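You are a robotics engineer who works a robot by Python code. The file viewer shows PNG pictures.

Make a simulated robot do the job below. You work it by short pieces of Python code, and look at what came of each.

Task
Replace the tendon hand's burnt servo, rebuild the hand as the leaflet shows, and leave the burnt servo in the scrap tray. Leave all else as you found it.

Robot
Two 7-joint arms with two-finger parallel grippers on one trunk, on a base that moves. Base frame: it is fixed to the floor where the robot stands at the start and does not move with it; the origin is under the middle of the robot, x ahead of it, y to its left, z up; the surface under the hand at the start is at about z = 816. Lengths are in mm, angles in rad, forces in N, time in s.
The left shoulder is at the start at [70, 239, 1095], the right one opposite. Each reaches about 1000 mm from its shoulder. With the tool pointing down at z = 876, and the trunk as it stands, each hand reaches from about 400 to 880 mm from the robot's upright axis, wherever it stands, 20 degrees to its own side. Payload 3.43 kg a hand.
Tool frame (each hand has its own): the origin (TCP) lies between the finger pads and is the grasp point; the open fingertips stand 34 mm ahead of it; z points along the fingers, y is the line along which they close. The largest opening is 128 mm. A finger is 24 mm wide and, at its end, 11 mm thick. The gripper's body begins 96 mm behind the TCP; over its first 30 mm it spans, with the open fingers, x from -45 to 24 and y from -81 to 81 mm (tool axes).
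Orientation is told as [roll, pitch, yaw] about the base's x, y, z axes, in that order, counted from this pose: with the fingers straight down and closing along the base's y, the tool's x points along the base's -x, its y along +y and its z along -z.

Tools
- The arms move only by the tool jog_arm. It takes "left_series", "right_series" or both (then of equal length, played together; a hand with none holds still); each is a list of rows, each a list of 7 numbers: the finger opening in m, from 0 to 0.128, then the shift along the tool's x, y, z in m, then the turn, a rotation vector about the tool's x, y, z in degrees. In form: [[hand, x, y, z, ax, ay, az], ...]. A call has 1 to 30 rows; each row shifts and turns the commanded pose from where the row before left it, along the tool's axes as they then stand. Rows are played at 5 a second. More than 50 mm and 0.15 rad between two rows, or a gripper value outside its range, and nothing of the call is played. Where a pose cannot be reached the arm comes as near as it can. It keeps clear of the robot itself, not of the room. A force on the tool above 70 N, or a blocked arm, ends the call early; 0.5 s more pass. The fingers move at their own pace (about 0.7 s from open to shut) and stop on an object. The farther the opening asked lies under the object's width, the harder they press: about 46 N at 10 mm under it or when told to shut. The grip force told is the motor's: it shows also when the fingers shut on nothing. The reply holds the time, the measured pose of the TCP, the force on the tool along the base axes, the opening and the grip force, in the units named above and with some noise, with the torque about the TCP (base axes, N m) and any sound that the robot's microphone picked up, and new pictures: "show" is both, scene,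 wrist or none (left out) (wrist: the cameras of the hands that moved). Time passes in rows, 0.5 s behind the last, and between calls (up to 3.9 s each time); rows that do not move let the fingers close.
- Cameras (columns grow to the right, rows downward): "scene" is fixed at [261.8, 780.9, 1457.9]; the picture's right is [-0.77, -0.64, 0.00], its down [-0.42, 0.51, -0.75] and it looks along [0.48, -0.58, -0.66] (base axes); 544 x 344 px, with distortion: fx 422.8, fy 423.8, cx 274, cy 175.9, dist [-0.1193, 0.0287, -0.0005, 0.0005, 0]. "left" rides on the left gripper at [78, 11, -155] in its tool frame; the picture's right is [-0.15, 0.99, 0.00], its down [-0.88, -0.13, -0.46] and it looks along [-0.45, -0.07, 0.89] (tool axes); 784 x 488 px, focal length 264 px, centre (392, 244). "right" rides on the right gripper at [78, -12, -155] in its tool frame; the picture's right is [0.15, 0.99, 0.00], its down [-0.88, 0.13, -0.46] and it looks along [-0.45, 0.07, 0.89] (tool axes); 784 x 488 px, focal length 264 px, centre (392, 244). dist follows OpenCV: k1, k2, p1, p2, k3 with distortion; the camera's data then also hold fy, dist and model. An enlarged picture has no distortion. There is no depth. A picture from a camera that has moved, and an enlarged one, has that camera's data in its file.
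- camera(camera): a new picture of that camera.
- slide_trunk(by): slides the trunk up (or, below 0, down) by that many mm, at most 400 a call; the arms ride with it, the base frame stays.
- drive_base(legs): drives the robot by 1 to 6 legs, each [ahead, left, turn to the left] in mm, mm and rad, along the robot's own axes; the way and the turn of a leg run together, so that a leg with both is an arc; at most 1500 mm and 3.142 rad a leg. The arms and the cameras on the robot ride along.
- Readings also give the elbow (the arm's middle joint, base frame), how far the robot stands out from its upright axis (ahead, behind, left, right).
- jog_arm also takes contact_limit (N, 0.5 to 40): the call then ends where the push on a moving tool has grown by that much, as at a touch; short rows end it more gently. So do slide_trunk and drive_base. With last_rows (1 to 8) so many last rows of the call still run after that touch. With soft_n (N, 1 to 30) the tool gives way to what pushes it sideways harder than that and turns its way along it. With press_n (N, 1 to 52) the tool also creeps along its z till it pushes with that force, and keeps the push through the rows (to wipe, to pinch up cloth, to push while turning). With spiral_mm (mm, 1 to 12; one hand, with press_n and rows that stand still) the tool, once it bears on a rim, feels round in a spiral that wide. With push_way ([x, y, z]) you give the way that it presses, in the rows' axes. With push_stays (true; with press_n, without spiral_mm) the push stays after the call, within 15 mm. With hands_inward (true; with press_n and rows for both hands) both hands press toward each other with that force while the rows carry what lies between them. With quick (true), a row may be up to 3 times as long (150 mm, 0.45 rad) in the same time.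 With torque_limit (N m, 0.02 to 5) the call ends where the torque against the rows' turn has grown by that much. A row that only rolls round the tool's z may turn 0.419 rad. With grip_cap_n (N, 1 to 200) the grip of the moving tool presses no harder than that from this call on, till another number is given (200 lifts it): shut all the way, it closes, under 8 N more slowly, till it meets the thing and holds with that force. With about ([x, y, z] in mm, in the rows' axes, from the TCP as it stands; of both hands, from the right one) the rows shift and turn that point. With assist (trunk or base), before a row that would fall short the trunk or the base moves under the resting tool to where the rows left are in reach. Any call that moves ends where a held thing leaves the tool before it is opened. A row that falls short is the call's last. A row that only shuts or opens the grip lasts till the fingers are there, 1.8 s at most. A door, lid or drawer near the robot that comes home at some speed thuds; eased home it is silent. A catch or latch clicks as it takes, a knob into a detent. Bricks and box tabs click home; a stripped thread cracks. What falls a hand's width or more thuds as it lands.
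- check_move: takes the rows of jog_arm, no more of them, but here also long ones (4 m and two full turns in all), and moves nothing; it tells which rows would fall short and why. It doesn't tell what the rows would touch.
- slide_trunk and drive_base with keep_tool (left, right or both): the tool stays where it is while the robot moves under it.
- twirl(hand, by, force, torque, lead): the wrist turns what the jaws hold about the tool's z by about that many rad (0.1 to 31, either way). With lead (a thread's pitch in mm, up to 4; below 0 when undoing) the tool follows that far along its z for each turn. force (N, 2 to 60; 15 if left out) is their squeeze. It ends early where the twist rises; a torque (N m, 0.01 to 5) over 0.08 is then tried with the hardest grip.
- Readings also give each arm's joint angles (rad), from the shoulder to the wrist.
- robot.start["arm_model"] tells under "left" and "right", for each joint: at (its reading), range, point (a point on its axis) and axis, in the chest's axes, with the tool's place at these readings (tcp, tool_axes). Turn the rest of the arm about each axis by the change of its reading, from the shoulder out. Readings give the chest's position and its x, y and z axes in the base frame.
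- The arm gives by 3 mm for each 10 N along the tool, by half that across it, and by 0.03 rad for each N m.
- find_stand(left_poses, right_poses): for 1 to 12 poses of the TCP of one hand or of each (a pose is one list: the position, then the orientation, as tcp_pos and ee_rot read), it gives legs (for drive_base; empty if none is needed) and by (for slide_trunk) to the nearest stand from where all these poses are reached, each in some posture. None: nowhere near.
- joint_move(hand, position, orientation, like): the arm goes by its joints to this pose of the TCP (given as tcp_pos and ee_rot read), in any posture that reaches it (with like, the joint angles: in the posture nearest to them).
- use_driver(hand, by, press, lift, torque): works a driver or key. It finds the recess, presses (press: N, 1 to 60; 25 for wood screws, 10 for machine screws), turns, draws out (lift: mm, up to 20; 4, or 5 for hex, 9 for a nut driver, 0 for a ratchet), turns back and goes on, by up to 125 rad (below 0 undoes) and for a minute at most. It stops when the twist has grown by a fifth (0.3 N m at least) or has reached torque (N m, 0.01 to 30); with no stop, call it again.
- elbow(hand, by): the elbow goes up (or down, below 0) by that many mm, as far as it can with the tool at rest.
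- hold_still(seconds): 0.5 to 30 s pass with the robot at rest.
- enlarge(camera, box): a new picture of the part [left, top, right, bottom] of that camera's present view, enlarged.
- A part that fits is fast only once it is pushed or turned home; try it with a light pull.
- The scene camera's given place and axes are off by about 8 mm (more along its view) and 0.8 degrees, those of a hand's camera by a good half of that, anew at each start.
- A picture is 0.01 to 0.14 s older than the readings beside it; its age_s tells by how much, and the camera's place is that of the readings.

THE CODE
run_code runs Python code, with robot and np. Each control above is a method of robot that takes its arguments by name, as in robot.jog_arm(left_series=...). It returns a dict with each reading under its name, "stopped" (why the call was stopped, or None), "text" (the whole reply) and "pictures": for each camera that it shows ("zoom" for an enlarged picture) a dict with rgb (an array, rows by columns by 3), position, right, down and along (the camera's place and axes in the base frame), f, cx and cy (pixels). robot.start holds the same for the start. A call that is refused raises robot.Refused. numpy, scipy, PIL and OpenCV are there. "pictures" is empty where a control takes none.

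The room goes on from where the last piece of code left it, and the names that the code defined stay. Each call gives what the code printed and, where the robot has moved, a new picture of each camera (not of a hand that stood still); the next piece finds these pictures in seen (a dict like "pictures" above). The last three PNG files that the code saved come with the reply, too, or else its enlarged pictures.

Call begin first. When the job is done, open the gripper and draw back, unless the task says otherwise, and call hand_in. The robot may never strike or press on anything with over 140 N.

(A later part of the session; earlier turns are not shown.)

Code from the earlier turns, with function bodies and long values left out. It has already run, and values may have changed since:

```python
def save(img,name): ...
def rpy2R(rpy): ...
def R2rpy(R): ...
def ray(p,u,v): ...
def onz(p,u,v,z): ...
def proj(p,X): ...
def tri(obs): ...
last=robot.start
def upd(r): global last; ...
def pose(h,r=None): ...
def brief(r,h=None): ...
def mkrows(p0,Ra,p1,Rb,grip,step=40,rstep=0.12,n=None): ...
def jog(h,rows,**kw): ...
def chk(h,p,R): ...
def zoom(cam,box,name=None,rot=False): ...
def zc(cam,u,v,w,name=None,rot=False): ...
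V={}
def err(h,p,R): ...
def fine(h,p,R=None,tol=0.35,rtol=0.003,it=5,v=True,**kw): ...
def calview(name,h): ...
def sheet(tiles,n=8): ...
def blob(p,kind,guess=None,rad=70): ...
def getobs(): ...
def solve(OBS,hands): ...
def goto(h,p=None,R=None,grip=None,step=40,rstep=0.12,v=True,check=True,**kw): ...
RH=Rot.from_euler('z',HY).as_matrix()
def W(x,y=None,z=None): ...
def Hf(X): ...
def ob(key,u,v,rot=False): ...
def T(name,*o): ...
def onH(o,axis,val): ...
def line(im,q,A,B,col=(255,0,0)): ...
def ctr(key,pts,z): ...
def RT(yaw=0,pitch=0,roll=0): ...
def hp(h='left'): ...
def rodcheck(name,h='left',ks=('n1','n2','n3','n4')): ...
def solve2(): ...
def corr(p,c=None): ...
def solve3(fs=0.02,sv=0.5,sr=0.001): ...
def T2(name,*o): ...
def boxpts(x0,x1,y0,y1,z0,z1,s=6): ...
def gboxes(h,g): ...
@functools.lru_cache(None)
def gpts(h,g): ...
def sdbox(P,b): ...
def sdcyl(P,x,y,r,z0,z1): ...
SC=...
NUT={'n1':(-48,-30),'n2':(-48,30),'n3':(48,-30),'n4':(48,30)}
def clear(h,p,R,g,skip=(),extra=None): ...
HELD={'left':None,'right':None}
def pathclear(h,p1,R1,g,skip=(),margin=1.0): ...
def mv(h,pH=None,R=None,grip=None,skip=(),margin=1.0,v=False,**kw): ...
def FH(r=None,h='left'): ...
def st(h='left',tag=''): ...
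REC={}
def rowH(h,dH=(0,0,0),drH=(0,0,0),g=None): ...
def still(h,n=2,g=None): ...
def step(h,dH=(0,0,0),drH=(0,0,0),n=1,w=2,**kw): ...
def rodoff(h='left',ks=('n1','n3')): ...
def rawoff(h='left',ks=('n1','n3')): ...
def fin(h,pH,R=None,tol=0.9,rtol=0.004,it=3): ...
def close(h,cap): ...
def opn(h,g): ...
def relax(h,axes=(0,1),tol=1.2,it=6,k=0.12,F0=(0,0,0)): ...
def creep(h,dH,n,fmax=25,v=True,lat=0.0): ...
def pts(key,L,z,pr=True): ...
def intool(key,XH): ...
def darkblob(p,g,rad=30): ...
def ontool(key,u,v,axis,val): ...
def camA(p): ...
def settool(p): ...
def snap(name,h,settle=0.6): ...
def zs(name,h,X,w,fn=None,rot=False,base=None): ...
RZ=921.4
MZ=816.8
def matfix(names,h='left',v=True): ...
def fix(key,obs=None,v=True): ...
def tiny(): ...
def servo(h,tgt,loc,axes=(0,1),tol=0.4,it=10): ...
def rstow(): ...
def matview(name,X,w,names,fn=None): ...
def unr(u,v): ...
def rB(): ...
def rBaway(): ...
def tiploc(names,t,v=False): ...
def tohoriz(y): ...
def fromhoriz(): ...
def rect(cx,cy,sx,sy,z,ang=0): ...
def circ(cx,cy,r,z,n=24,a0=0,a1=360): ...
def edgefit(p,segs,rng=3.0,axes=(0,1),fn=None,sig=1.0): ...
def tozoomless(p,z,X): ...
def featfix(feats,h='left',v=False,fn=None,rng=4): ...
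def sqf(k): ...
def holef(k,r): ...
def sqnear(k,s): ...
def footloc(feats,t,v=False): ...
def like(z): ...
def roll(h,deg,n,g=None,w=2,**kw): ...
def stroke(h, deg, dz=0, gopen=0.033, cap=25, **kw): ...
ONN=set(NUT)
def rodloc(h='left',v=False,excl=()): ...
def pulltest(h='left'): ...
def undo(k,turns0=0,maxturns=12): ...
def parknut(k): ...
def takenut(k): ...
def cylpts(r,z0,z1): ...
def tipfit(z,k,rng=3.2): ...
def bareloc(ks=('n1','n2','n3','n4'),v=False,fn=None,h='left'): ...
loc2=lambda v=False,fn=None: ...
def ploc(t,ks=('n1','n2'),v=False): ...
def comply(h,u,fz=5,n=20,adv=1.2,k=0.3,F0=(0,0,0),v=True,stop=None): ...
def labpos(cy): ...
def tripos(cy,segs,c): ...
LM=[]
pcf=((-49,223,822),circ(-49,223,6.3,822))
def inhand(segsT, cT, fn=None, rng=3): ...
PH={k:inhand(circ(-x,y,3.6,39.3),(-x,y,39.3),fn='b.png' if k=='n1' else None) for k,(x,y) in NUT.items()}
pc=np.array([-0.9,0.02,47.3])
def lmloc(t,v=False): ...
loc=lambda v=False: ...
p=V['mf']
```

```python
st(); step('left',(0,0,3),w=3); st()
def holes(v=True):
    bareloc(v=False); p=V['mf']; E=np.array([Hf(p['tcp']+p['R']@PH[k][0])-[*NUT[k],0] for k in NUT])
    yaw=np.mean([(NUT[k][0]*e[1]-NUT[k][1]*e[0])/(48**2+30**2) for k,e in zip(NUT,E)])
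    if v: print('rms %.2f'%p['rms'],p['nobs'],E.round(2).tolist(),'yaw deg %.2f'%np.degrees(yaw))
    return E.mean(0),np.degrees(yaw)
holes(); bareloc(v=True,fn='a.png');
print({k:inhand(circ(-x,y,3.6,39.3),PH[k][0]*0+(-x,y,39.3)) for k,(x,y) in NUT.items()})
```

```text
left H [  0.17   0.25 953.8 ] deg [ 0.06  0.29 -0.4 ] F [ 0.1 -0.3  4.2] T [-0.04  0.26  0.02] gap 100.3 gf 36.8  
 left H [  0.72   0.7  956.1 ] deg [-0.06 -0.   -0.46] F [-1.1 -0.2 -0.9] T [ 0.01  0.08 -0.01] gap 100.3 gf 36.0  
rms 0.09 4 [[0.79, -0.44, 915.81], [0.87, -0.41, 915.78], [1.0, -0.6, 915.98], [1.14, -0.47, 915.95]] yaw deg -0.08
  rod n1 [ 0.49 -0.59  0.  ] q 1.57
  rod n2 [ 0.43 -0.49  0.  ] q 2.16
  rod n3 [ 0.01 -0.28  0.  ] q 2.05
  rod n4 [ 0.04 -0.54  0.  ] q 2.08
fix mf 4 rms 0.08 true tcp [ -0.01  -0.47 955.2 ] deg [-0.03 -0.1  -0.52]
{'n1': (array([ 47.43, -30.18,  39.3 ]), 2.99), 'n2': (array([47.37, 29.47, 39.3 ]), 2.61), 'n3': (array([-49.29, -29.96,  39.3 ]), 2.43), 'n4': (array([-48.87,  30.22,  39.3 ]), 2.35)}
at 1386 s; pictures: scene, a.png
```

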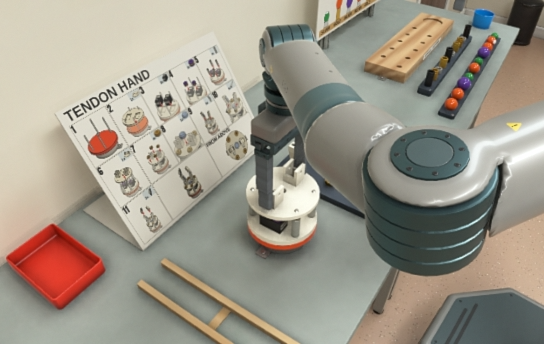

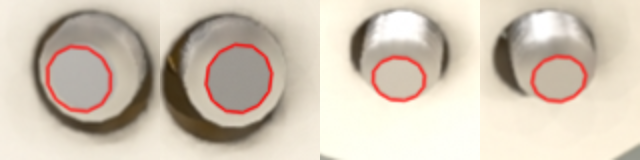

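```python
step('left',(0,0,1.5))
servo('left',(0,0,0),lambda: holes(False)[0],tol=0.3,it=12); holes()
comply('left',(0,0,-1),fz=5,n=14,adv=1.5,F0=(0,0,-1.2)); holes(); st()
zs('o1','scene',W(0,0,900),100,'b.png');
```

```text
servo 0 [-0.16 -0.17 -0.  ]
rms 0.25 4 [[0.08, 0.18, 919.36], [0.08, 0.21, 919.4], [0.29, 0.14, 919.61], [0.36, 0.26, 919.65]] yaw deg -0.00
[  1.4    0.43 955.3 ] [-0.3  0.1  0.1]  
[  1.14  -0.15 954.4 ] [-0.9  0.4  1. ]  
[  1.15  -0.05 954.3 ] [ 0.9 -1.   4.1]  
[  1.15  -0.05 954.3 ] [ 1.4 -0.1  5.7]  
[  1.07   0.16 954.2 ] [1.2 0.  5.6]  
[  1.07   0.16 954.2 ] [0.9 0.4 5.1]  
[  1.06   0.06 954.2 ] [-0.1  1.   6.8]  
rms 0.08 4 [[0.7, -0.27, 915.66], [0.65, -0.24, 915.48], [0.91, -0.23, 915.65], [0.92, -0.1, 915.47]] yaw deg 0.04
 left H [  1.06   0.06 954.2 ] deg [-0.23  0.17 -0.4 ] F [-0.1  1.   5.6] T [-0.15  0.18 -0.03] gap 100.3 gf 36.2
at 1392 s; pictures: scene, b.png
```

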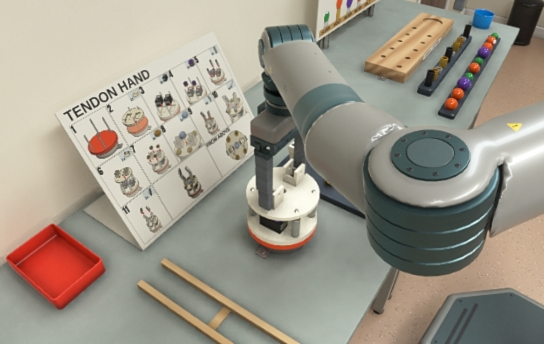

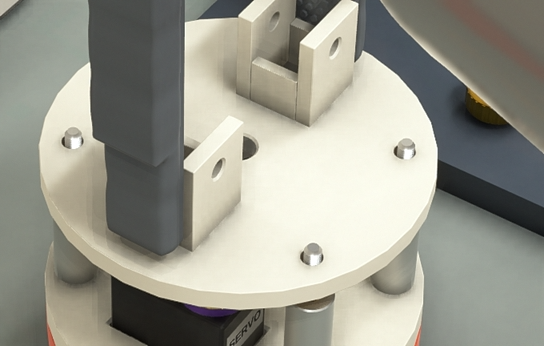

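```python
step('left',(0,0,1.0)); st()
for i in range(8):
    step('left',(-0.5,0.05,0)); f=FH(); print(hp()[0],f)
    if f[2]<0.2 and hp()[0][2]<953.5: break
holes()
comply('left',(0,0,-1),fz=5,n=12,adv=1.5,F0=(0,0,-1.2)); holes(); st()
zs('o1','scene',W(0,0,900),100,'b.png');
```

```text
left H [  1.05  -0.04 954.2 ] deg [-0.23  0.17 -0.4 ] F [0.1 1.3 5.1] T [-0.12  0.2  -0.04] gap 100.3 gf 36.0  
[  1.05  -0.04 954.2 ] [0.5 0.8 4.2]
[ -0.04   0.17 952.3 ] [-0.1  0.2 -1.4]
rms 0.04 4 [[-0.43, 0.01, 913.74], [-0.49, 0.04, 913.7], [-0.22, 0.06, 914.14], [-0.22, 0.19, 914.1]] yaw deg 0.05
[ -1.27   0.9  952.4 ] [ 0.3  0.1 -0.2]  
[ -0.97   0.87 949.5 ] [ 0.8 -0.4  0.1]  
[ -0.99   0.67 947.5 ] [ 0.3 -0.8 -0.1]  
[  0.7   0.5 947. ] [0.3 0.1 0. ]  
[ -0.43   0.31 946.1 ] [-0.3  0.4  2. ]  
[ -0.45   0.11 946.1 ] [-0.1  1.2  3.4]  
[ -0.33   0.3  946.1 ] [-0.7 -0.6  3.9]  
[ -0.33   0.3  946.1 ] [-0.4  0.2  5.7]  
rms 0.04 4 [[0.6, 0.38, 907.61], [0.57, 0.41, 907.56], [0.81, 0.39, 907.46], [0.84, 0.51, 907.41]] yaw deg 0.02
 left H [ -0.33   0.3  946.1 ] deg [-0.11  0.06 -0.34] F [-0.4  0.2  4.5] T [-0.12  0.2  -0.03] gap 100.3 gf 35.9
at 1400 s; pictures: scene, left, b.png
```

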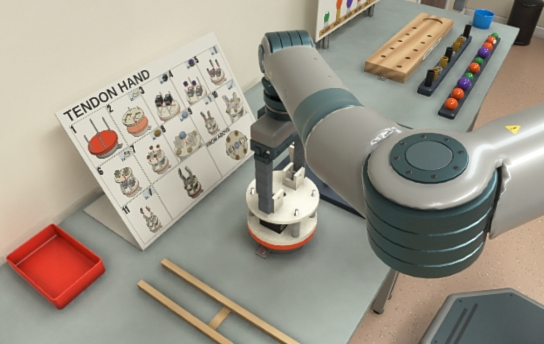

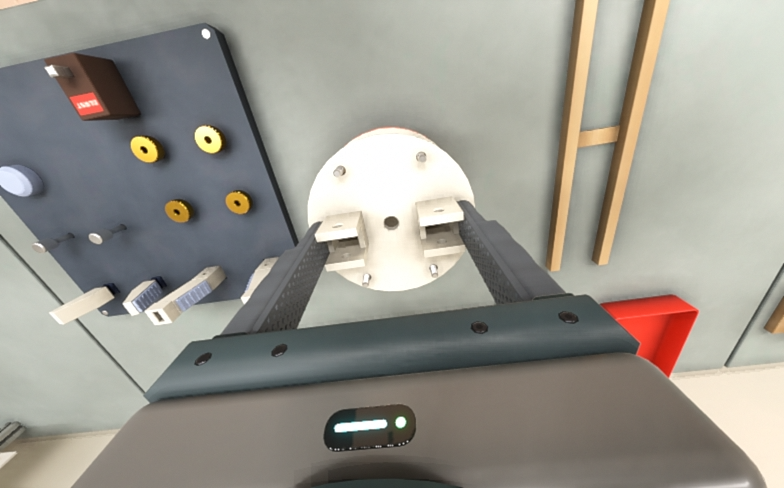

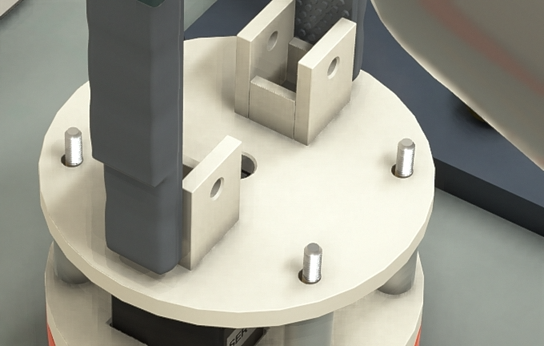

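```python
step('left',(0,0,1.2)); 
for i in range(6):
    e,_=holes(False); print(e.round(2),FH())
    if np.linalg.norm(e[:2])<0.4: break
    step('left',np.r_[-0.7*e[:2],0])
comply('left',(0,0,-1),fz=6,n=5,F0=(0,0,-1.2),k=0); holes(); relax('left',(0,1,2),tol=1.5,k=0.25)
opn('left',0.118); HELD['left']=None; step('left',(0,0,45),n=2)
SC['palm']=('c',(0,0,68,899.5,908)); SC['clevL']=('b',(-15.5,15.5,21,51,907,943.5)); SC['clevR']=('b',(-15.5,15.5,-51,-21,907,943.5))
bareloc(v=True); z=like(zs('o1','left',W(0,0,908),131)); print(edgefit(z,circ(0,0,6.3,908.3)))
def getnut(k):
    x,y,_=REC[k+'_park']; a=hp()[0]
    mv('left',(a[0],a[1],max(a[2],995))); mv('left',(x,y,995),RT(0),grip=0.036); mv('left',(x,y,885),RT(0)); fin('left',(x,y,880),RT(0))
    f=((x,y,829.9),circ(x,y,3.7,829.9)+circ(x,y,12.0,829.9,16,-80,80)); loc=lambda v=False: featfix([f],v=v)
    servo('left',(x,y,0),loc,tol=0.8); step('left',(0,0,-22),contact_limit=3)
    if last['stopped']: st(); raise RuntimeError('touch')
    servo('left',(x,y,854.3),loc,axes=(0,1,2),tol=0.8,it=5); zt=loc()[2]-829.9
    close('left',25); relax('left',(0,1,2),tol=1.5,k=0.25); step('left',(0,0,30),n=2,w=3); st(); del SC[k+'p']; HELD['left']=boxpts(-13,13,-13,13,24,38)
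    c,q=inhand(circ(0,0,3.7,zt)+circ(0,0,12,zt,16,100,260),(0,0,zt),fn='a.png'); print('nut in hand',c,q)
    return c
nc=getnut('n1')
```

```text
[  0.73   0.48 907.48] [-1.6 -1.2  2.3]
[  0.54   0.57 907.66] [ 0.3 -0.7  1.1]
[  0.03   0.22 907.81] [1.1 0.7 3. ]
[ -0.34  -0.8  947.3 ] [1.2 0.9 4.1]  
[ -0.87  -0.14 945.4 ] [1. 1. 4.]  
[ -0.83   0.25 945.2 ] [2.  0.1 6.4]  
[ -0.83   0.25 945.2 ] [ 1.2 -0.7  6.4]  
[ -0.83   0.25 945.2 ] [ 2.7 -0.1  5.7]  
rms 0.03 4 [[-0.46, -0.19, 907.56], [-0.55, -0.15, 907.48], [-0.24, -0.06, 907.63], [-0.28, 0.06, 907.54]] yaw deg 0.09
relaxed 4 left H [ -0.76  -0.05 945.3 ] deg [ 0.06  0.   -0.4 ] F [0.1 0.6 0.2] T [-0.04  0.1  -0.01] gap 100.3 gf 36.3  
  rod n1 [-0.77  0.59  0.  ] q 1.48
  rod n2 [-0.77  0.87  0.  ] q 1.88
  rod n3 [-0.43  0.78  0.  ] q 2.21
  rod n4 [-0.44  0.93  0.  ] q 2.00
fix mf 4 rms 0.03 true tcp [ -2.69   0.59 991.37] deg [-0.11  0.02 -0.38]
(array([-0.69, -0.24,  0.  ]), 3.965349681423158)
servo 1 [-0.08  0.74 -0.  ]
servo 1 [0.23 0.1  0.36]
relaxed 0 left H [ -18.53 -166.41  852.7 ] deg [-0.23 -0.23 -0.4 ] F [-0.3  0.1 -0.1] T [-0.02  0.   -0.02] gap 23.6 gf 22.2  
 left H [ -16.47 -166.92  882.4 ] deg [-0.23 -0.23 -0.4 ] F [-0.2  0.1  0. ] T [ 0.    0.01 -0.02] gap 23.6 gf 22.2  
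nut in hand [-0.84 -0.02 24.05] 3.75
at 1425 s; pictures: scene, left, a.png
```

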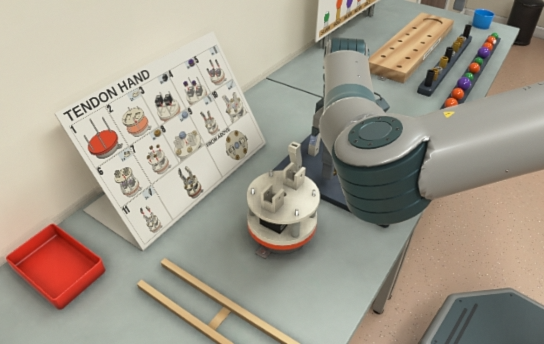

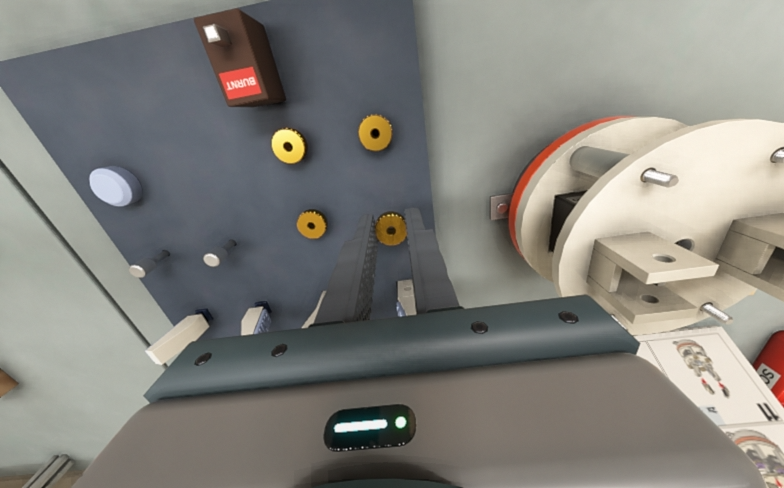

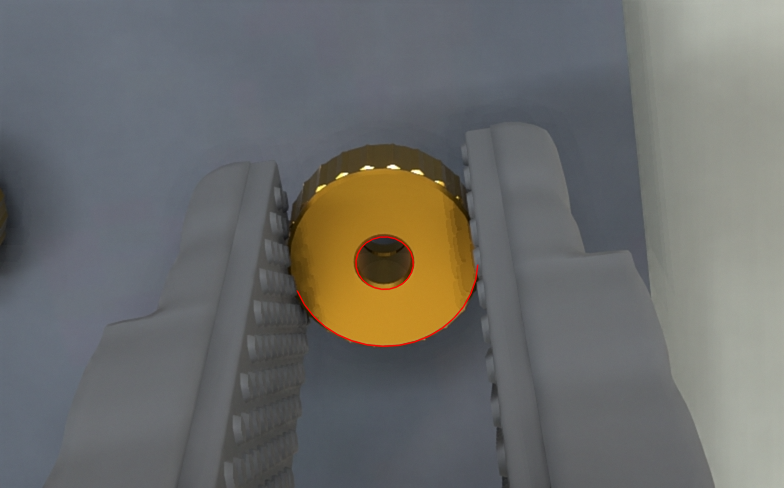

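```python
def nutloc(t,k,v=False):
    ks={'n1':('n2','n4'),'n2':('n1','n3'),'n3':('n1','n2','n4'),'n4':('n1','n2','n3')}[k]
    p=snap('mf','left',0); obs=[]
    for j in ks:
        c=np.array([*NUT[j],RZ]); u,v_=proj(p,W(c))
        if not(20<u<764 and 12<v_<300): continue
        z=zs('tmp2','left',W(c),131,base=p)
        if j in ONN:
            b=blob(z,'n',proj(corr(z),W(c)),rad=25)
            if b: obs.append((W(c),(b[1]-[z['cx'],z['cy']])*p['f']/z['f']+[p['cx'],p['cy']]))
        else:
            d,sc=tipfit(z,j)
            if v: print('  rod',j,d.round(2),'q %.2f'%sc)
            if sc>1.0: obs.append((W(c),tozoomless(p,z,W(c+d))))
    if not obs: raise RuntimeError('no rods')
    fix('mf',obs,v); return Hf(p['tcp']+p['R']@np.array(t,float))
def setnut(k,nc):
    x,y=NUT[k]; a=hp()[0]
    mv('left',(a[0],a[1],995)); mv('left',(x,y,992),RT(0)); fin('left',(x,y,975),RT(0),rtol=0.003)
    loc=lambda v=False: nutloc(nc+[0,0,13],k,v)
    servo('left',(x,y,0),loc,tol=0.8); step('left',(0,0,925-loc()[2]),contact_limit=2); servo('left',(x,y,0),loc,tol=0.45); print(loc(True))
    comply('left',(0,0,-1),fz=3,n=16,adv=1.6,F0=(0,0,-0.4)); print(loc())
    return loc
loc=setnut('n1',nc)
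zs('o1','scene',W(-48,-30,915),91,'b.png');
```

```text
servo 2 [ 0.22 -0.34 -0.  ]
servo 8 [-0.2  -0.39 -0.  ]
  rod n2 [1.33 0.55 0.  ] q 1.77
fix mf 1 rms 0.01 true tcp [-48.73 -29.54 960.98] deg [-0.07 -0.15 -0.04]
[-47.794 -29.607 923.937]
[-47.68 -29.57 959.4 ] [-0.   0.2 -0.2]  
[-48.41 -29.8  959.9 ] [ 0.5 -0.1  0.4]  
[-48.97 -30.45 958.1 ] [ 0.7 -0.1 -0.2]  
[-47.46 -30.4  956.  ] [ 0.1 -0.  -0.1]  
[-47.81 -30.87 956.5 ] [0. 0. 0.]  
[-47.99 -30.65 956.5 ] [ 0.2 -0.5 -0.1]  
[-48.59 -29.58 954.3 ] [0.2 0.3 0.3]  
[-48.85 -29.25 954.1 ] [ 0.   0.2 -0.3]  
[-46.86 -29.46 951.9 ] [-0.2  0.1 -0.2]  
[-46.86 -29.46 951.9 ] [0.  0.1 0.1]  
[-47.77 -29.46 950.7 ] [-0.   0.7 -0.2]  
[-47.56 -29.39 950.5 ] [ 0.3 -0.1 -0.4]  
[-47.39 -29.7  948.7 ] [-0.5 -0.1 -0.3]  
[-47.49 -29.69 948.7 ] [0.3 0.1 0.5]  
[-47.49 -29.69 948.7 ] [ 1.1 -1.2  2.8]  
[-47.49 -29.69 948.7 ] [ 0.4 -0.1  3.5]  
[-47.573 -30.345 912.495]
at 1450 s; pictures: scene, left, b.png
```

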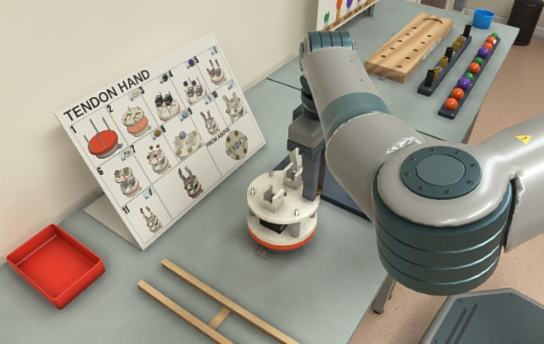

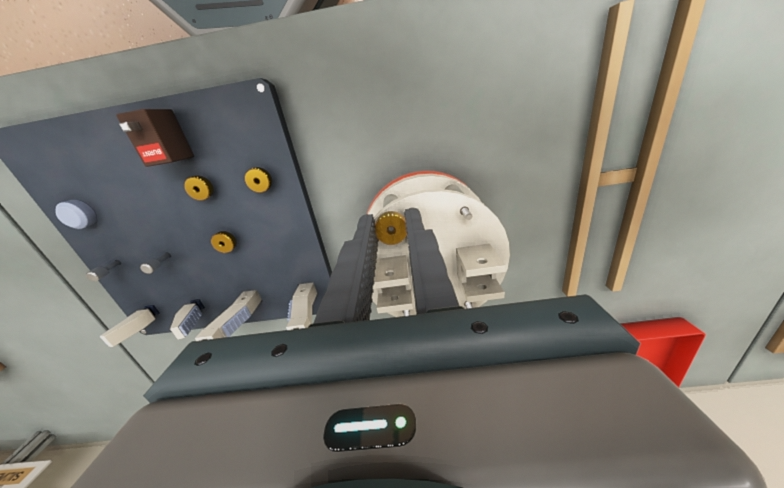

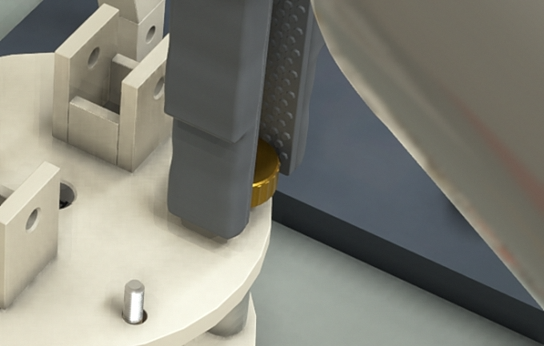

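```python
def TZ(): return round(float((np.array(last['left_wrist_torque'])@RH)[2]),2)
def startnut():
    roll('left',-45,3,torque_limit=0.15); st(); step('left',(0,0,0.8))
    for i in range(4):
        n=4; g=0.033
        jog('left',still('left',2,g)+[[g,0,0,0,0,0,-90/n]]*n+still('left',1,g)); jog('left',still('left',3,0.0),grip_cap_n=15)
        step('left',(0,0,-0.9),w=1)
        r=jog('left',[[0.0,0,0,0,0,0,90/n]]*n+still('left',3),torque_limit=0.15); st()
        if r['stopped']: return False
        step('left',np.r_[np.clip(FH()[:2]*0.2,-0.6,0.6),0.65],w=1)
    step('left',w=3); free,f=pulltest(); print('free',free,f)
    return not free
ok=startnut(); zs('o1','scene',W(-48,-30,915),91,'b.png');
```

```text
left H [-47.39 -29.7  948.6 ] deg [ -0.06  -0.17 -44.98] F [-0.2  0.7  0.3] T [ 0.05 -0.04 -0.02] gap 23.6 gf 21.6  
 left H [-46.51 -29.89 949.1 ] deg [ -0.11   0.   -45.03] F [-1.3  3.4  2.9] T [ 0.12 -0.01  0.05] gap 23.7 gf 13.5  
 left H [-48.59 -28.68 947.1 ] deg [  0.     0.17 -45.26] F [-1.7  3.4  2.4] T [0.01 0.02 0.01] gap 23.6 gf 12.4  
 left H [-48.63 -29.98 945.9 ] deg [ -0.    -0.23 -44.92] F [ 0.4 -0.9 -0.2] T [-0.   -0.03  0.  ] gap 23.8 gf 12.5  
 left H [-47.06 -29.44 947.4 ] deg [  0.17  -0.46 -45.49] F [ 2.7 -2.   1.8] T [-0.01 -0.02  0.03] gap 23.7 gf 13.6  
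free False -4.0
at 1480 s; pictures: scene, left, b.png
```

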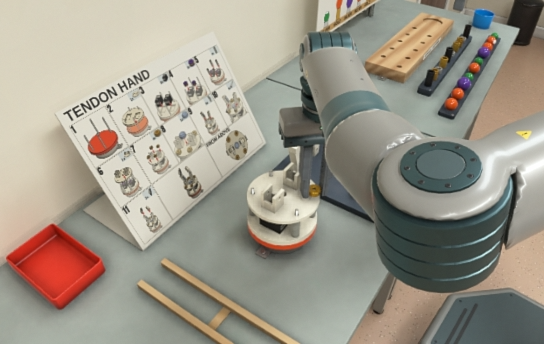

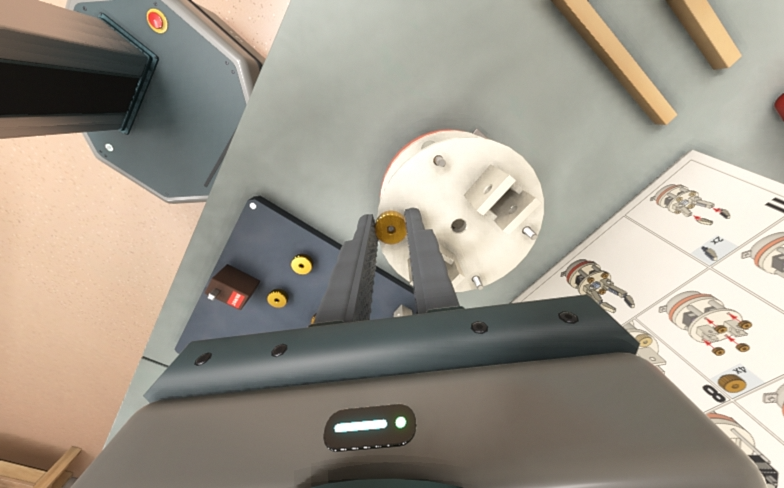

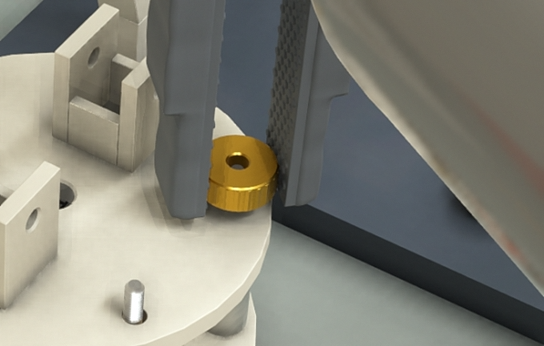

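```python
def regrip(k,zt,cap,yaw_to=45):
    g=0.033; y=hp()[1][2]; d=yaw_to-y; n=max(1,int(np.ceil(abs(d)/23)))
    f=FH()
    jog('left',still('left',2,g)+[[g,0,0,0,0,0,-d/n]]*n+still('left',1,g))
    dz=np.clip(0.5*(zt-hp()[0][2]),-0.7,0.7); lat=np.clip(f[:2]*0.15,-0.6,0.6) if np.linalg.norm(f[:2])>2 else np.zeros(2)
    step('left',np.r_[lat,dz],w=0)
    jog('left',still('left',3,0.0),grip_cap_n=cap)
def rundown(k,t,upto=3.6):
    while t+0.25<=upto+0.05:
        regrip(k,949.3-t,15)
        r=jog('left',[[0.0,0,0,0.00006,0,0,22.5]]*4+still('left',3),torque_limit=0.15); t+=0.25
        if r['stopped']: st(); break
    st('left','t=%.2f'%t); return t
def tighten(k,t,goal=0.2,maxs=6):
    for s in range(maxs):
        regrip(k,945.6,30); log=[]
        for i in range(12):
            roll('left',-7.5,1,w=1); t+=7.5/360; T_=TZ(); log.append(T_)
            snd=[l for l in last['text'].split('\n') if 'heard' in l]
            if snd: print(snd)
            if T_>=goal:
                step('left',w=2); T2_=TZ(); log.append(('still',T2_))
                if T2_>=goal*0.7: print('t=%.2f'%t,log); st(); return t
        print('t=%.2f'%t,log)
    return None
t=rundown('n1',1.125); t=tighten('n1',t,maxs=4)
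zs('o1','scene',W(-48,-30,915),91,'b.png');
```

```text
t=3.62 left H [-48.52 -27.98 946.1 ] deg [ -0.23   0.   -45.21] F [-3.2  0.5  1.9] T [-0.02  0.05  0.04] gap 23.8 gf 12.6  
t=3.88 [0.01, 0.0, 0.02, 0.06, 0.02, 0.04, 0.07, 0.04, -0.01, 0.08, 0.05, 0.02]
t=4.13 [0.09, 0.13, 0.08, 0.1, 0.12, 0.13, 0.11, 0.09, 0.11, 0.16, 0.14, 0.16]
t=4.37 [0.16, 0.14, 0.17, 0.16, 0.19, 0.16, 0.17, 0.2, ('still', 0.1), 0.07, 0.28, ('still', 0.1), 0.25, ('still', 0.11), 0.27, ('still', 0.13)]
t=4.50 [0.24, ('still', 0.08), 0.23, ('still', 0.1), 0.1, 0.04, 0.19, 0.25, ('still', 0.15)]
 left H [-46.96 -28.44 945.5 ] deg [-0.34  0.06 -0.06] F [ 0.7 -3.5 -1.7] T [-0.05 -0.06  0.15] gap 23.9 gf 27.8
at 1591 s; pictures: scene, left, b.png
```

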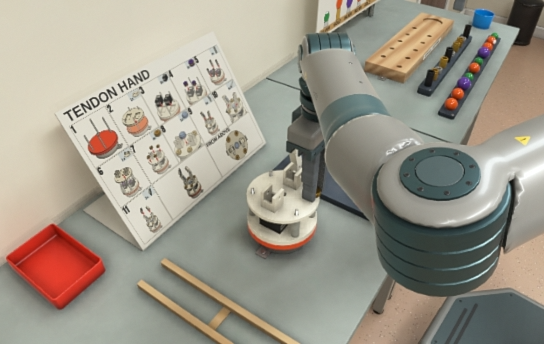

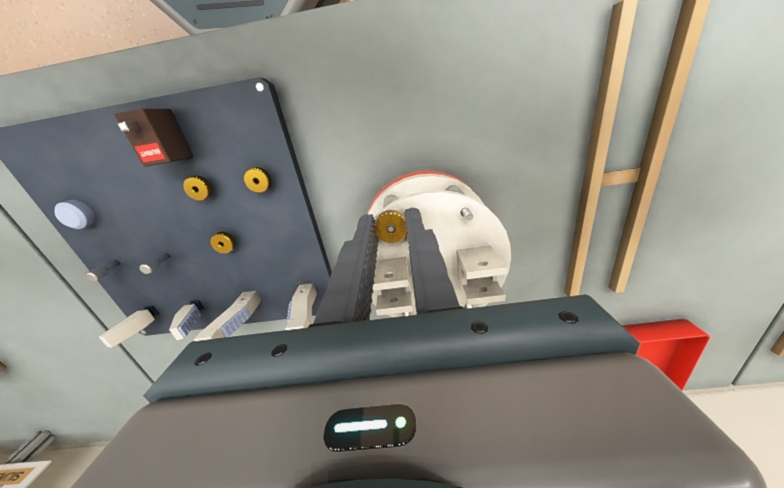

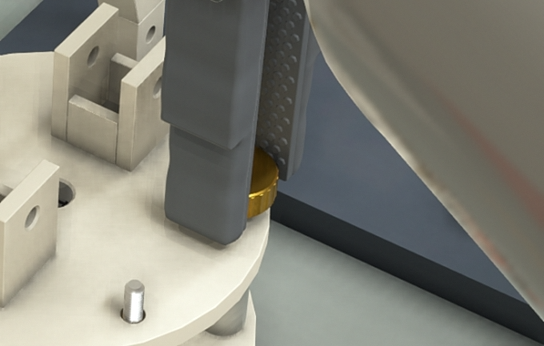

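```python
def tighten(k,t,goal=0.21,maxs=6):
    for s in range(maxs):
        regrip(k,945.6,30); log=[]
        for i in range(12):
            roll('left',-7.5,1,w=1); t+=7.5/360; log.append(TZ())
            snd=[l for l in last['text'].split('\n') if 'heard' in l]
            if snd: print(snd)
            if (len(log)>=3 and np.mean(log[-3:])>=goal) or log[-1]>0.33: print('t=%.2f'%t,log); st(); return t
        print('t=%.2f'%t,log)
    raise RuntimeError('not tight')
def leavenut(k):
    opn('left',0.034); HELD['left']=None; step('left',(0,0,45),n=2); SC[k]=('c',(*NUT[k],13,907,921.4)); ONN.add(k)
leavenut('n1'); zs('o1','left',W(-48,-30,921),131,'b.png')
nc=getnut('n4'); loc=setnut('n4',nc)
assert 911<loc()[2]<914.2
assert startnut()
```

```text
servo 1 [ 0.6   0.48 -0.  ]
servo 3 [0.27 0.18 0.28]
relaxed 0 left H [ -85.6 -236.1  853.1] deg [0.   0.   0.57] F [-0.   0.   0.2] T [-0.01  0.01 -0.02] gap 23.4 gf 23.4  
 left H [ -84.57 -236.91  881.4 ] deg [0.   0.   0.57] F [ 0.1  0.2 -0.4] T [ 0.02 -0.01 -0.01] gap 23.4 gf 22.7  
nut in hand [-0.42 -0.09 24.12] 3.69
servo 0 [-0.27 -0.01 -0.  ]
servo 3 [ 0.14  0.35 -0.  ]
  rod n2 [-0.52  0.54  0.  ] q 1.88
  rod n3 [-0.26  0.47  0.  ] q 2.35
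fix mf 3 rms 0.02 true tcp [ 47.42  29.71 961.91] deg [ 0.04 -0.01 -0.02]
[ 47.848  29.643 924.793]
[ 47.64  30.22 961.7 ] [ 0.2 -0.1 -0.2]  
[ 48.41  29.94 961.2 ] [ 0.   0.1 -0.3]  
[ 47.35  30.35 957.1 ] [-0.3 -0.1 -0.2]  
[ 47.37  30.55 956.6 ] [ 1.  -0.5  1.3]  
[ 47.21  29.96 956.6 ] [2.  0.5 1.4]  
[ 47.85  30.4  955.6 ] [0.7 0.4 2.4]  
[ 48.02  30.08 954.7 ] [1.4 0.6 1.2]  
[ 48.21  29.96 954.3 ] [ 0.7  0.6 -0.1]  
[ 49.31  31.86 955.2 ] [-0.1 -0.3  0.6]  
[ 49.23  31.06 954.8 ] [ 0.2 -0.2  0. ]  
[ 48.84  32.21 953.4 ] [ 0.5 -1.   1.1]  
[ 49.31  32.86 952.  ] [ 0.3 -1.7  1.2]  
[ 49.28  31.56 950.2 ] [ 0.7 -0.7  0.1]  
[ 49.66  31.32 949.8 ] [ 0.1 -0.   0.1]  
[ 49.88  30.6  949.5 ] [ 0.3 -0.7  0. ]  
[ 49.88  30.6  949.3 ] [ 0.6 -0.6  0.6]  
[ 48.766  30.262 912.926]
 left H [ 48.71  29.91 949.  ] deg [ -0.29   0.06 -44.75] F [ 0.4 -0.7 -0.1] T [0.   0.02 0.  ] gap 23.4 gf 23.4  
 left H [ 48.48  29.63 948.7 ] deg [ -0.17   0.23 -44.75] F [-3.2 -0.3 -0.4] T [-0.09  0.08  0.04] gap 23.5 gf 13.5  
 left H [ 48.27  30.56 947.7 ] deg [ -0.06   0.17 -44.92] F [ 1.   1.9 -0.2] T [ 0.05 -0.03  0.05] gap 23.9 gf 12.3  
 left H [ 48.45  31.34 949.2 ] deg [  0.     0.11 -45.09] F [-0.   1.2  2.9] T [ 0.01 -0.02  0.03] gap 23.4 gf 13.0  
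 left H [ 49.62  30.02 947.  ] deg [ -0.11  -0.06 -44.92] F [0.9 0.6 0.6] T [0.02 0.01 0.01] gap 23.9 gf 12.5  
free False -4.7
at 1658 s; pictures: scene, left, b.png, a.png
```

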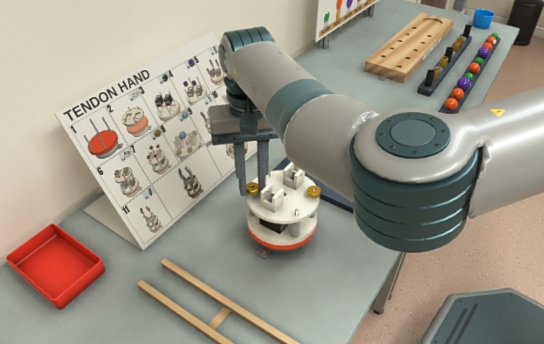

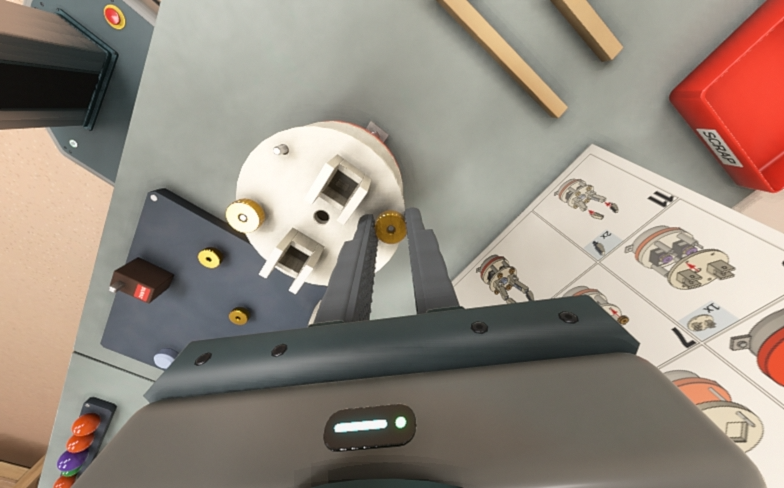

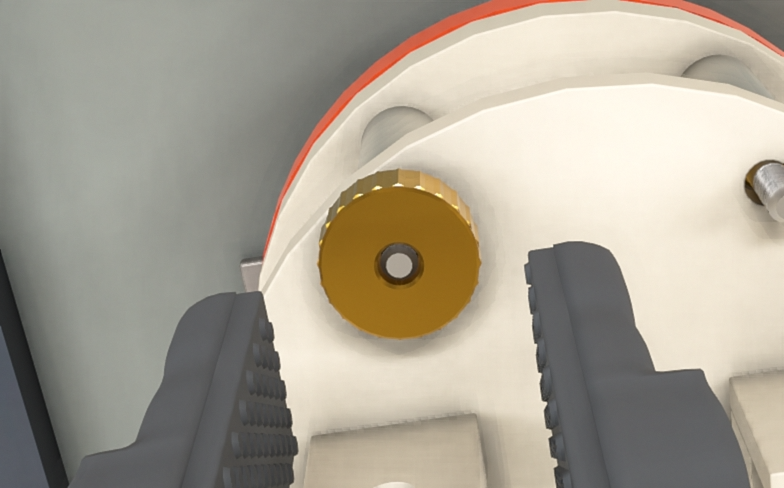

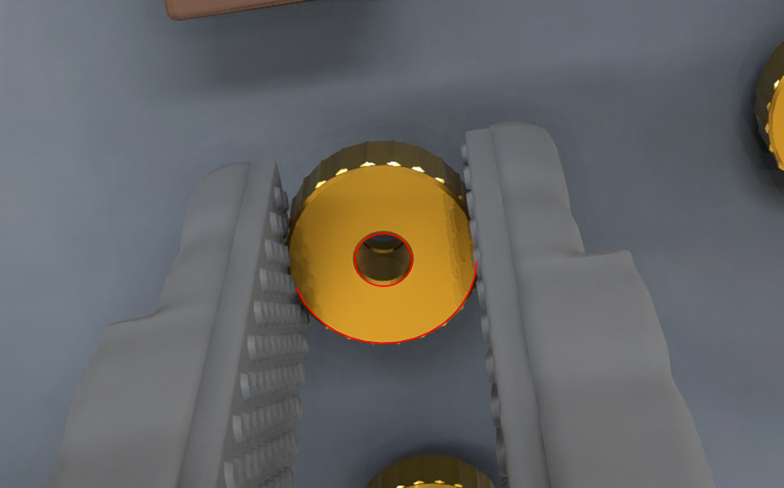

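```python
t=rundown('n4',1.125); t=tighten('n4',t); leavenut('n4'); zs('o1','left',W(48,30,921),131,'b.png');
```

```text
t=3.62 left H [ 49.67  30.42 944.3 ] deg [ -0.11  -0.34 -45.15] F [ 4.8 -0.6  0.4] T [-0.01 -0.06  0.02] gap 23.6 gf 12.2  
t=3.88 [0.04, 0.04, 0.04, 0.03, 0.05, 0.04, 0.07, 0.04, 0.06, 0.09, 0.08, 0.09]
t=4.13 [0.11, 0.1, 0.06, 0.07, 0.09, 0.11, 0.12, 0.15, 0.11, 0.17, 0.16, 0.16]
t=4.25 [0.15, 0.15, 0.17, 0.21, 0.22, 0.22]
 left H [ 50.    31.69 945.  ] deg [-0.06 -0.06  0.29] F [2.2 1.5 0.1] T [-0.01 -0.05  0.22] gap 23.6 gf 26.8
at 1750 s; pictures: scene, left, b.png
```

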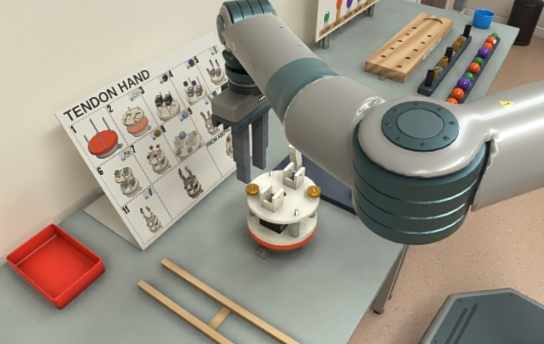

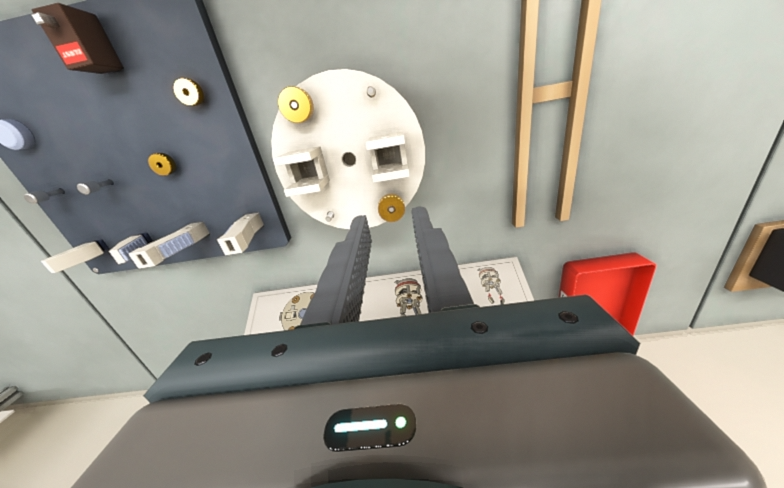

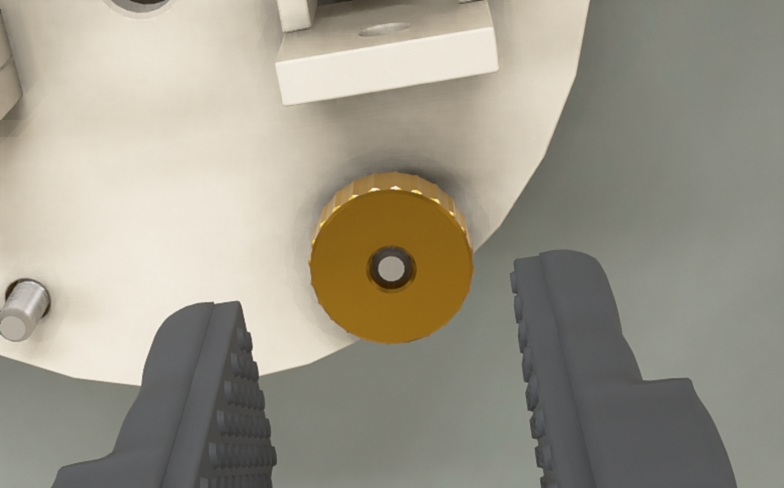

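```python
def setnut(k,nc):
    x,y=NUT[k]; a=hp()[0]
    mv('left',(a[0],a[1],995)); mv('left',(x,y,992),RT(0)); fin('left',(x,y,975),RT(0),rtol=0.003)
    loc=lambda v=False: nutloc(nc+[0,0,13],k,v)
    servo('left',(x,y,0),loc,tol=0.8); step('left',(0,0,925-loc()[2]),contact_limit=2); servo('left',(x,y,0),loc,tol=0.45)
    comply('left',(0,0,-1),fz=3,n=22,adv=1.6,F0=(0,0,-0.4),v=False); st(); print(loc())
    return loc
nc=getnut('n2'); loc=setnut('n2',nc)
assert 911<loc()[2]<914.2
assert startnut()
```

```text
servo 3 [ 0.27 -0.4  -0.  ]
servo 2 [-0.07 -0.62 -0.4 ]
relaxed 0 left H [ -19.41 -237.58  852.1 ] deg [-0.11  0.4  -0.11] F [-0.3 -0.1  0.1] T [ 0.    0.   -0.01] gap 23.5 gf 21.8  
 left H [ -19.05 -236.01  883.6 ] deg [-0.11  0.4  -0.11] F [-0.4  0.2  0.1] T [ 0.01 -0.02  0.01] gap 23.5 gf 21.5  
nut in hand [-0.57 -0.09 24.8 ] 3.75
servo 1 [-0.06  0.52 -0.  ]
servo 5 [-0.07 -0.32 -0.  ]
 left H [-46.57  30.92 949.6 ] deg [0.06 0.29 0.23] F [ 0.1 -0.3  3.1] T [ 0.04 -0.    0.04] gap 23.5 gf 21.8  
[-47.197  29.726 911.619]
 left H [-47.07  30.97 949.2 ] deg [ -0.06   0.   -44.81] F [-0.9 -2.5  2.8] T [0.   0.   0.05] gap 23.5 gf 21.0  
 left H [-47.86  30.15 948.8 ] deg [  0.     0.11 -45.21] F [ 1.6 -3.7  2. ] T [-0.05 -0.02  0.04] gap 23.8 gf 13.1  
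 left H [-47.38  30.9  948.9 ] deg [ -0.11   0.11 -44.98] F [ 0.9 -1.5  2.6] T [-0.   -0.02  0.01] gap 23.6 gf 13.1  
 left H [-45.86  28.04 947.6 ] deg [ -0.23   0.11 -44.92] F [ 2.2 -2.2 -0.3] T [-0.04 -0.06  0.05] gap 24.0 gf 12.9  
 left H [-46.14  29.27 948.  ] deg [  0.     0.11 -45.09] F [ 0.8 -2.4  1.8] T [-0.03 -0.02  0.04] gap 23.8 gf 12.8  
free False -3.6
at 1823 s; pictures: scene, left, a.png
```

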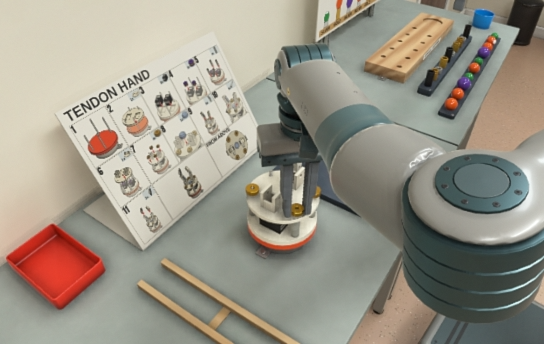

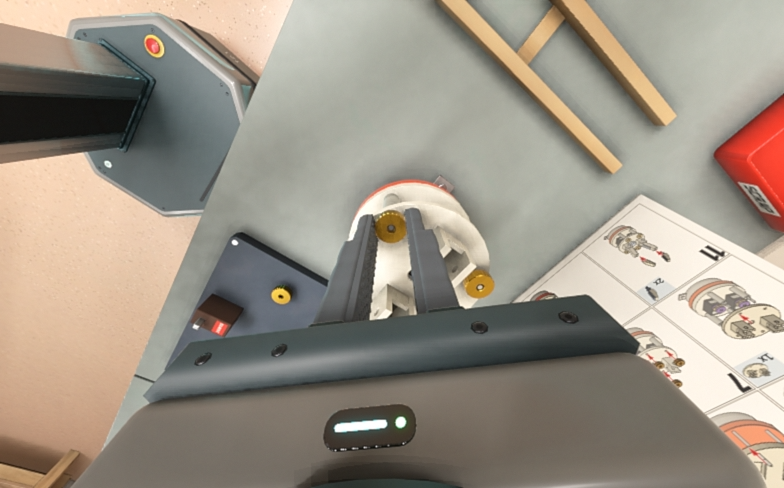

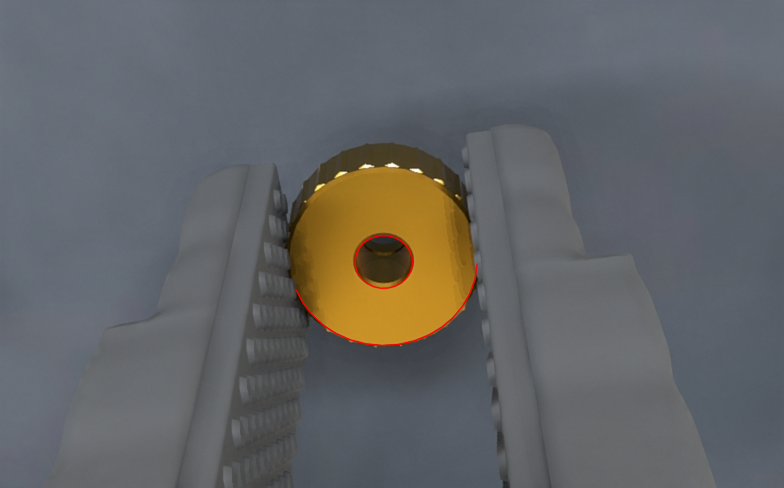

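```python
t=rundown('n2',1.125); t=tighten('n2',t); leavenut('n2'); zs('o1','left',W(-48,30,921),131,'b.png')
nc=getnut('n3'); loc=setnut('n3',nc)
assert 911<loc()[2]<914.2
assert startnut()
```

```text
t=3.62 left H [-48.34  30.4  945.4 ] deg [ -0.4    0.4  -44.58] F [-3.   2.   0.7] T [0.12 0.01 0.  ] gap 23.8 gf 12.1  
t=3.88 [0.02, 0.03, 0.03, 0.01, 0.02, 0.0, 0.0, 0.01, 0.05, 0.05, 0.01, 0.02]
t=4.13 [0.08, 0.02, 0.0, 0.02, 0.06, 0.04, -0.02, 0.05, 0.1, 0.06, 0.08, 0.13]
t=4.37 [0.06, 0.14, 0.15, 0.12, 0.14, 0.18, 0.09, 0.21, 0.15, 0.16, 0.24, 0.25]
 left H [-48.29  30.89 944.  ] deg [ -0.34   0.17 -44.29] F [ 2.1  0.4 -0.5] T [ 0.03 -0.05  0.25] gap 23.5 gf 27.2  
servo 2 [ 0.32 -0.71 -0.  ]
servo 1 [-0.46  0.    0.53]
relaxed 0 left H [ -82.29 -169.8   852.9 ] deg [ 0.17 -0.06 -0.4 ] F [-0.2 -0.1  0.3] T [-0.01 -0.02  0.02] gap 23.3 gf 22.2  
 left H [ -83.45 -169.28  881.5 ] deg [ 0.17 -0.06 -0.4 ] F [ 0.1  0.2 -0.1] T [-0.02 -0.03  0.  ] gap 23.3 gf 22.2  
nut in hand [ 0.21 -0.06 23.87] 3.61
servo 1 [ 0.45 -0.1  -0.  ]
servo 1 [ 0.08  0.29 -0.  ]
 left H [ 48.77 -32.01 958.3 ] deg [-0.23 -0.29  0.06] F [-0.1  0.8  3. ] T [-0.04  0.02 -0.03] gap 23.3 gf 21.7  
[ 47.836 -32.002 920.999]
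Traceback (most recent call last):
  File "code111", line 3, in <module>
    assert 911<loc()[2]<914.2
           ^^^^^^^^^^^^^^^^^^
AssertionError
at 1953 s; pictures: scene, left, b.png, a.png
```

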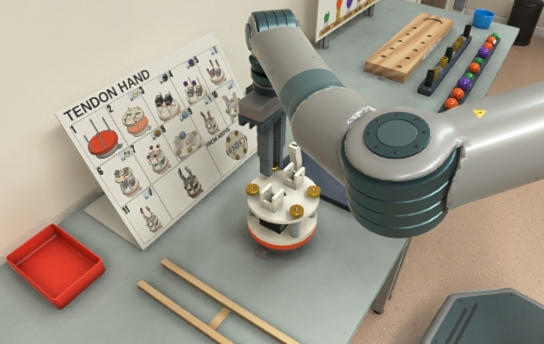

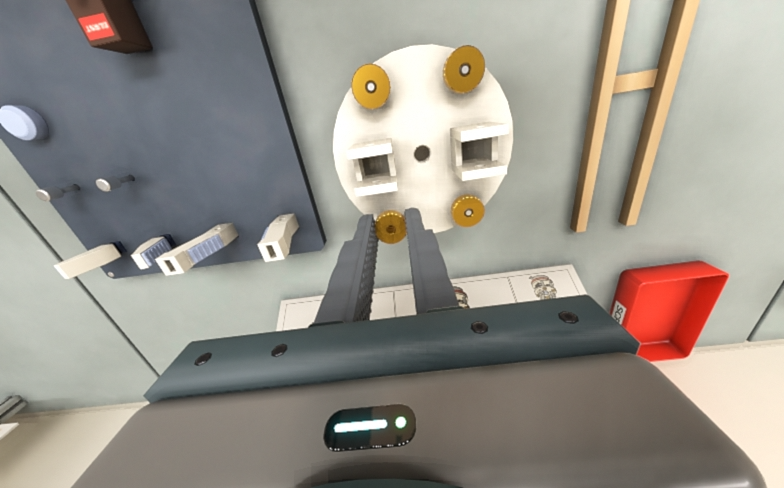

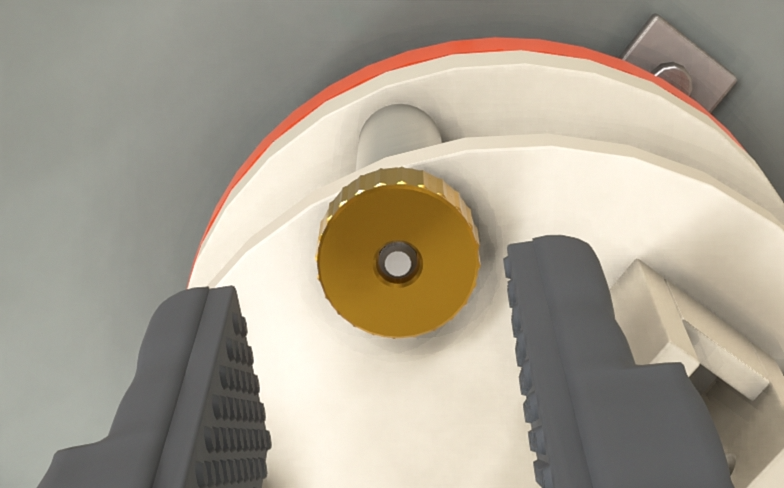

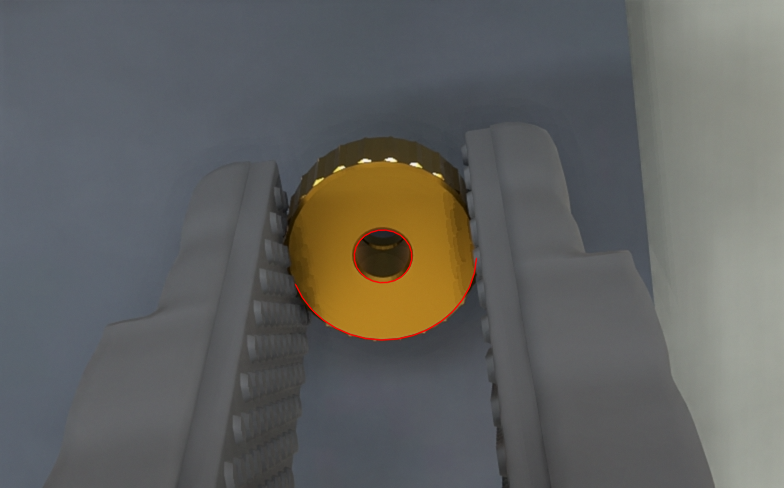

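```python
tiny(); step('left',(0,0,3)); servo('left',(48,-30,0),loc,tol=0.4); print(loc())
comply('left',(0,0,-1),fz=3,n=20,adv=1.6,F0=(0,0,-0.4),v=False); st(); print(loc())
assert 911<loc()[2]<914.2
assert startnut()
t=rundown('n3',1.125); t=tighten('n3',t); leavenut('n3')
```

```text
servo 1 [-0.37  0.04 -0.  ]
[ 48.372 -30.044 921.664]
 left H [ 49.14 -28.33 947.9 ] deg [-0.29 -0.23  0.11] F [1.1 1.1 2.4] T [ 0.04 -0.    0.01] gap 23.6 gf 22.6  
[ 48.565 -30.118 911.829]
 left H [ 49.19 -28.84 947.7 ] deg [ -0.34  -0.   -44.81] F [-3.   0.7  1.2] T [ 0.05 -0.03  0.04] gap 23.6 gf 22.3  
 left H [ 49.32 -28.55 947.1 ] deg [ -0.46   0.11 -44.75] F [-3.8  1.5  2.3] T [0.1  0.09 0.  ] gap 23.6 gf 13.3  
 left H [ 47.69 -28.79 946.6 ] deg [ -0.17   0.   -44.58] F [-4.   1.1 -0.2] T [0.02 0.11 0.01] gap 23.8 gf 12.9  
 left H [ 49.24 -29.35 945.6 ] deg [ -0.4    0.17 -44.63] F [-0.8  1.3  0.1] T [ 0.01 -0.02  0.02] gap 23.6 gf 12.1  
 left H [ 48.58 -28.88 947.2 ] deg [ -0.17  -0.23 -45.03] F [-0.7  1.3  2.9] T [0.05 0.   0.02] gap 23.9 gf 12.6  
free False -5.3
t=3.62 left H [ 47.89 -27.8  946.1 ] deg [  0.     0.06 -45.44] F [2.6 2.2 0.9] T [-0.   -0.03  0.01] gap 23.7 gf 12.3  
t=3.88 [0.05, 0.04, 0.06, 0.0, 0.01, 0.04, 0.04, 0.03, 0.01, 0.01, 0.03, 0.03]
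t=4.13 [0.01, 0.04, 0.04, 0.03, 0.07, 0.05, 0.08, 0.1, 0.11, 0.14, 0.13, 0.16]
t=4.29 [0.06, 0.19, 0.16, 0.22, 0.18, 0.2, 0.24, 0.26]
 left H [ 49.07 -29.03 945.8 ] deg [ -0.52  -0.06 -14.67] F [ 3.3 -2.  -4.7] T [-0.02 -0.03  0.26] gap 23.5 gf 26.1
at 2103 s; pictures: scene, left, z.png
```

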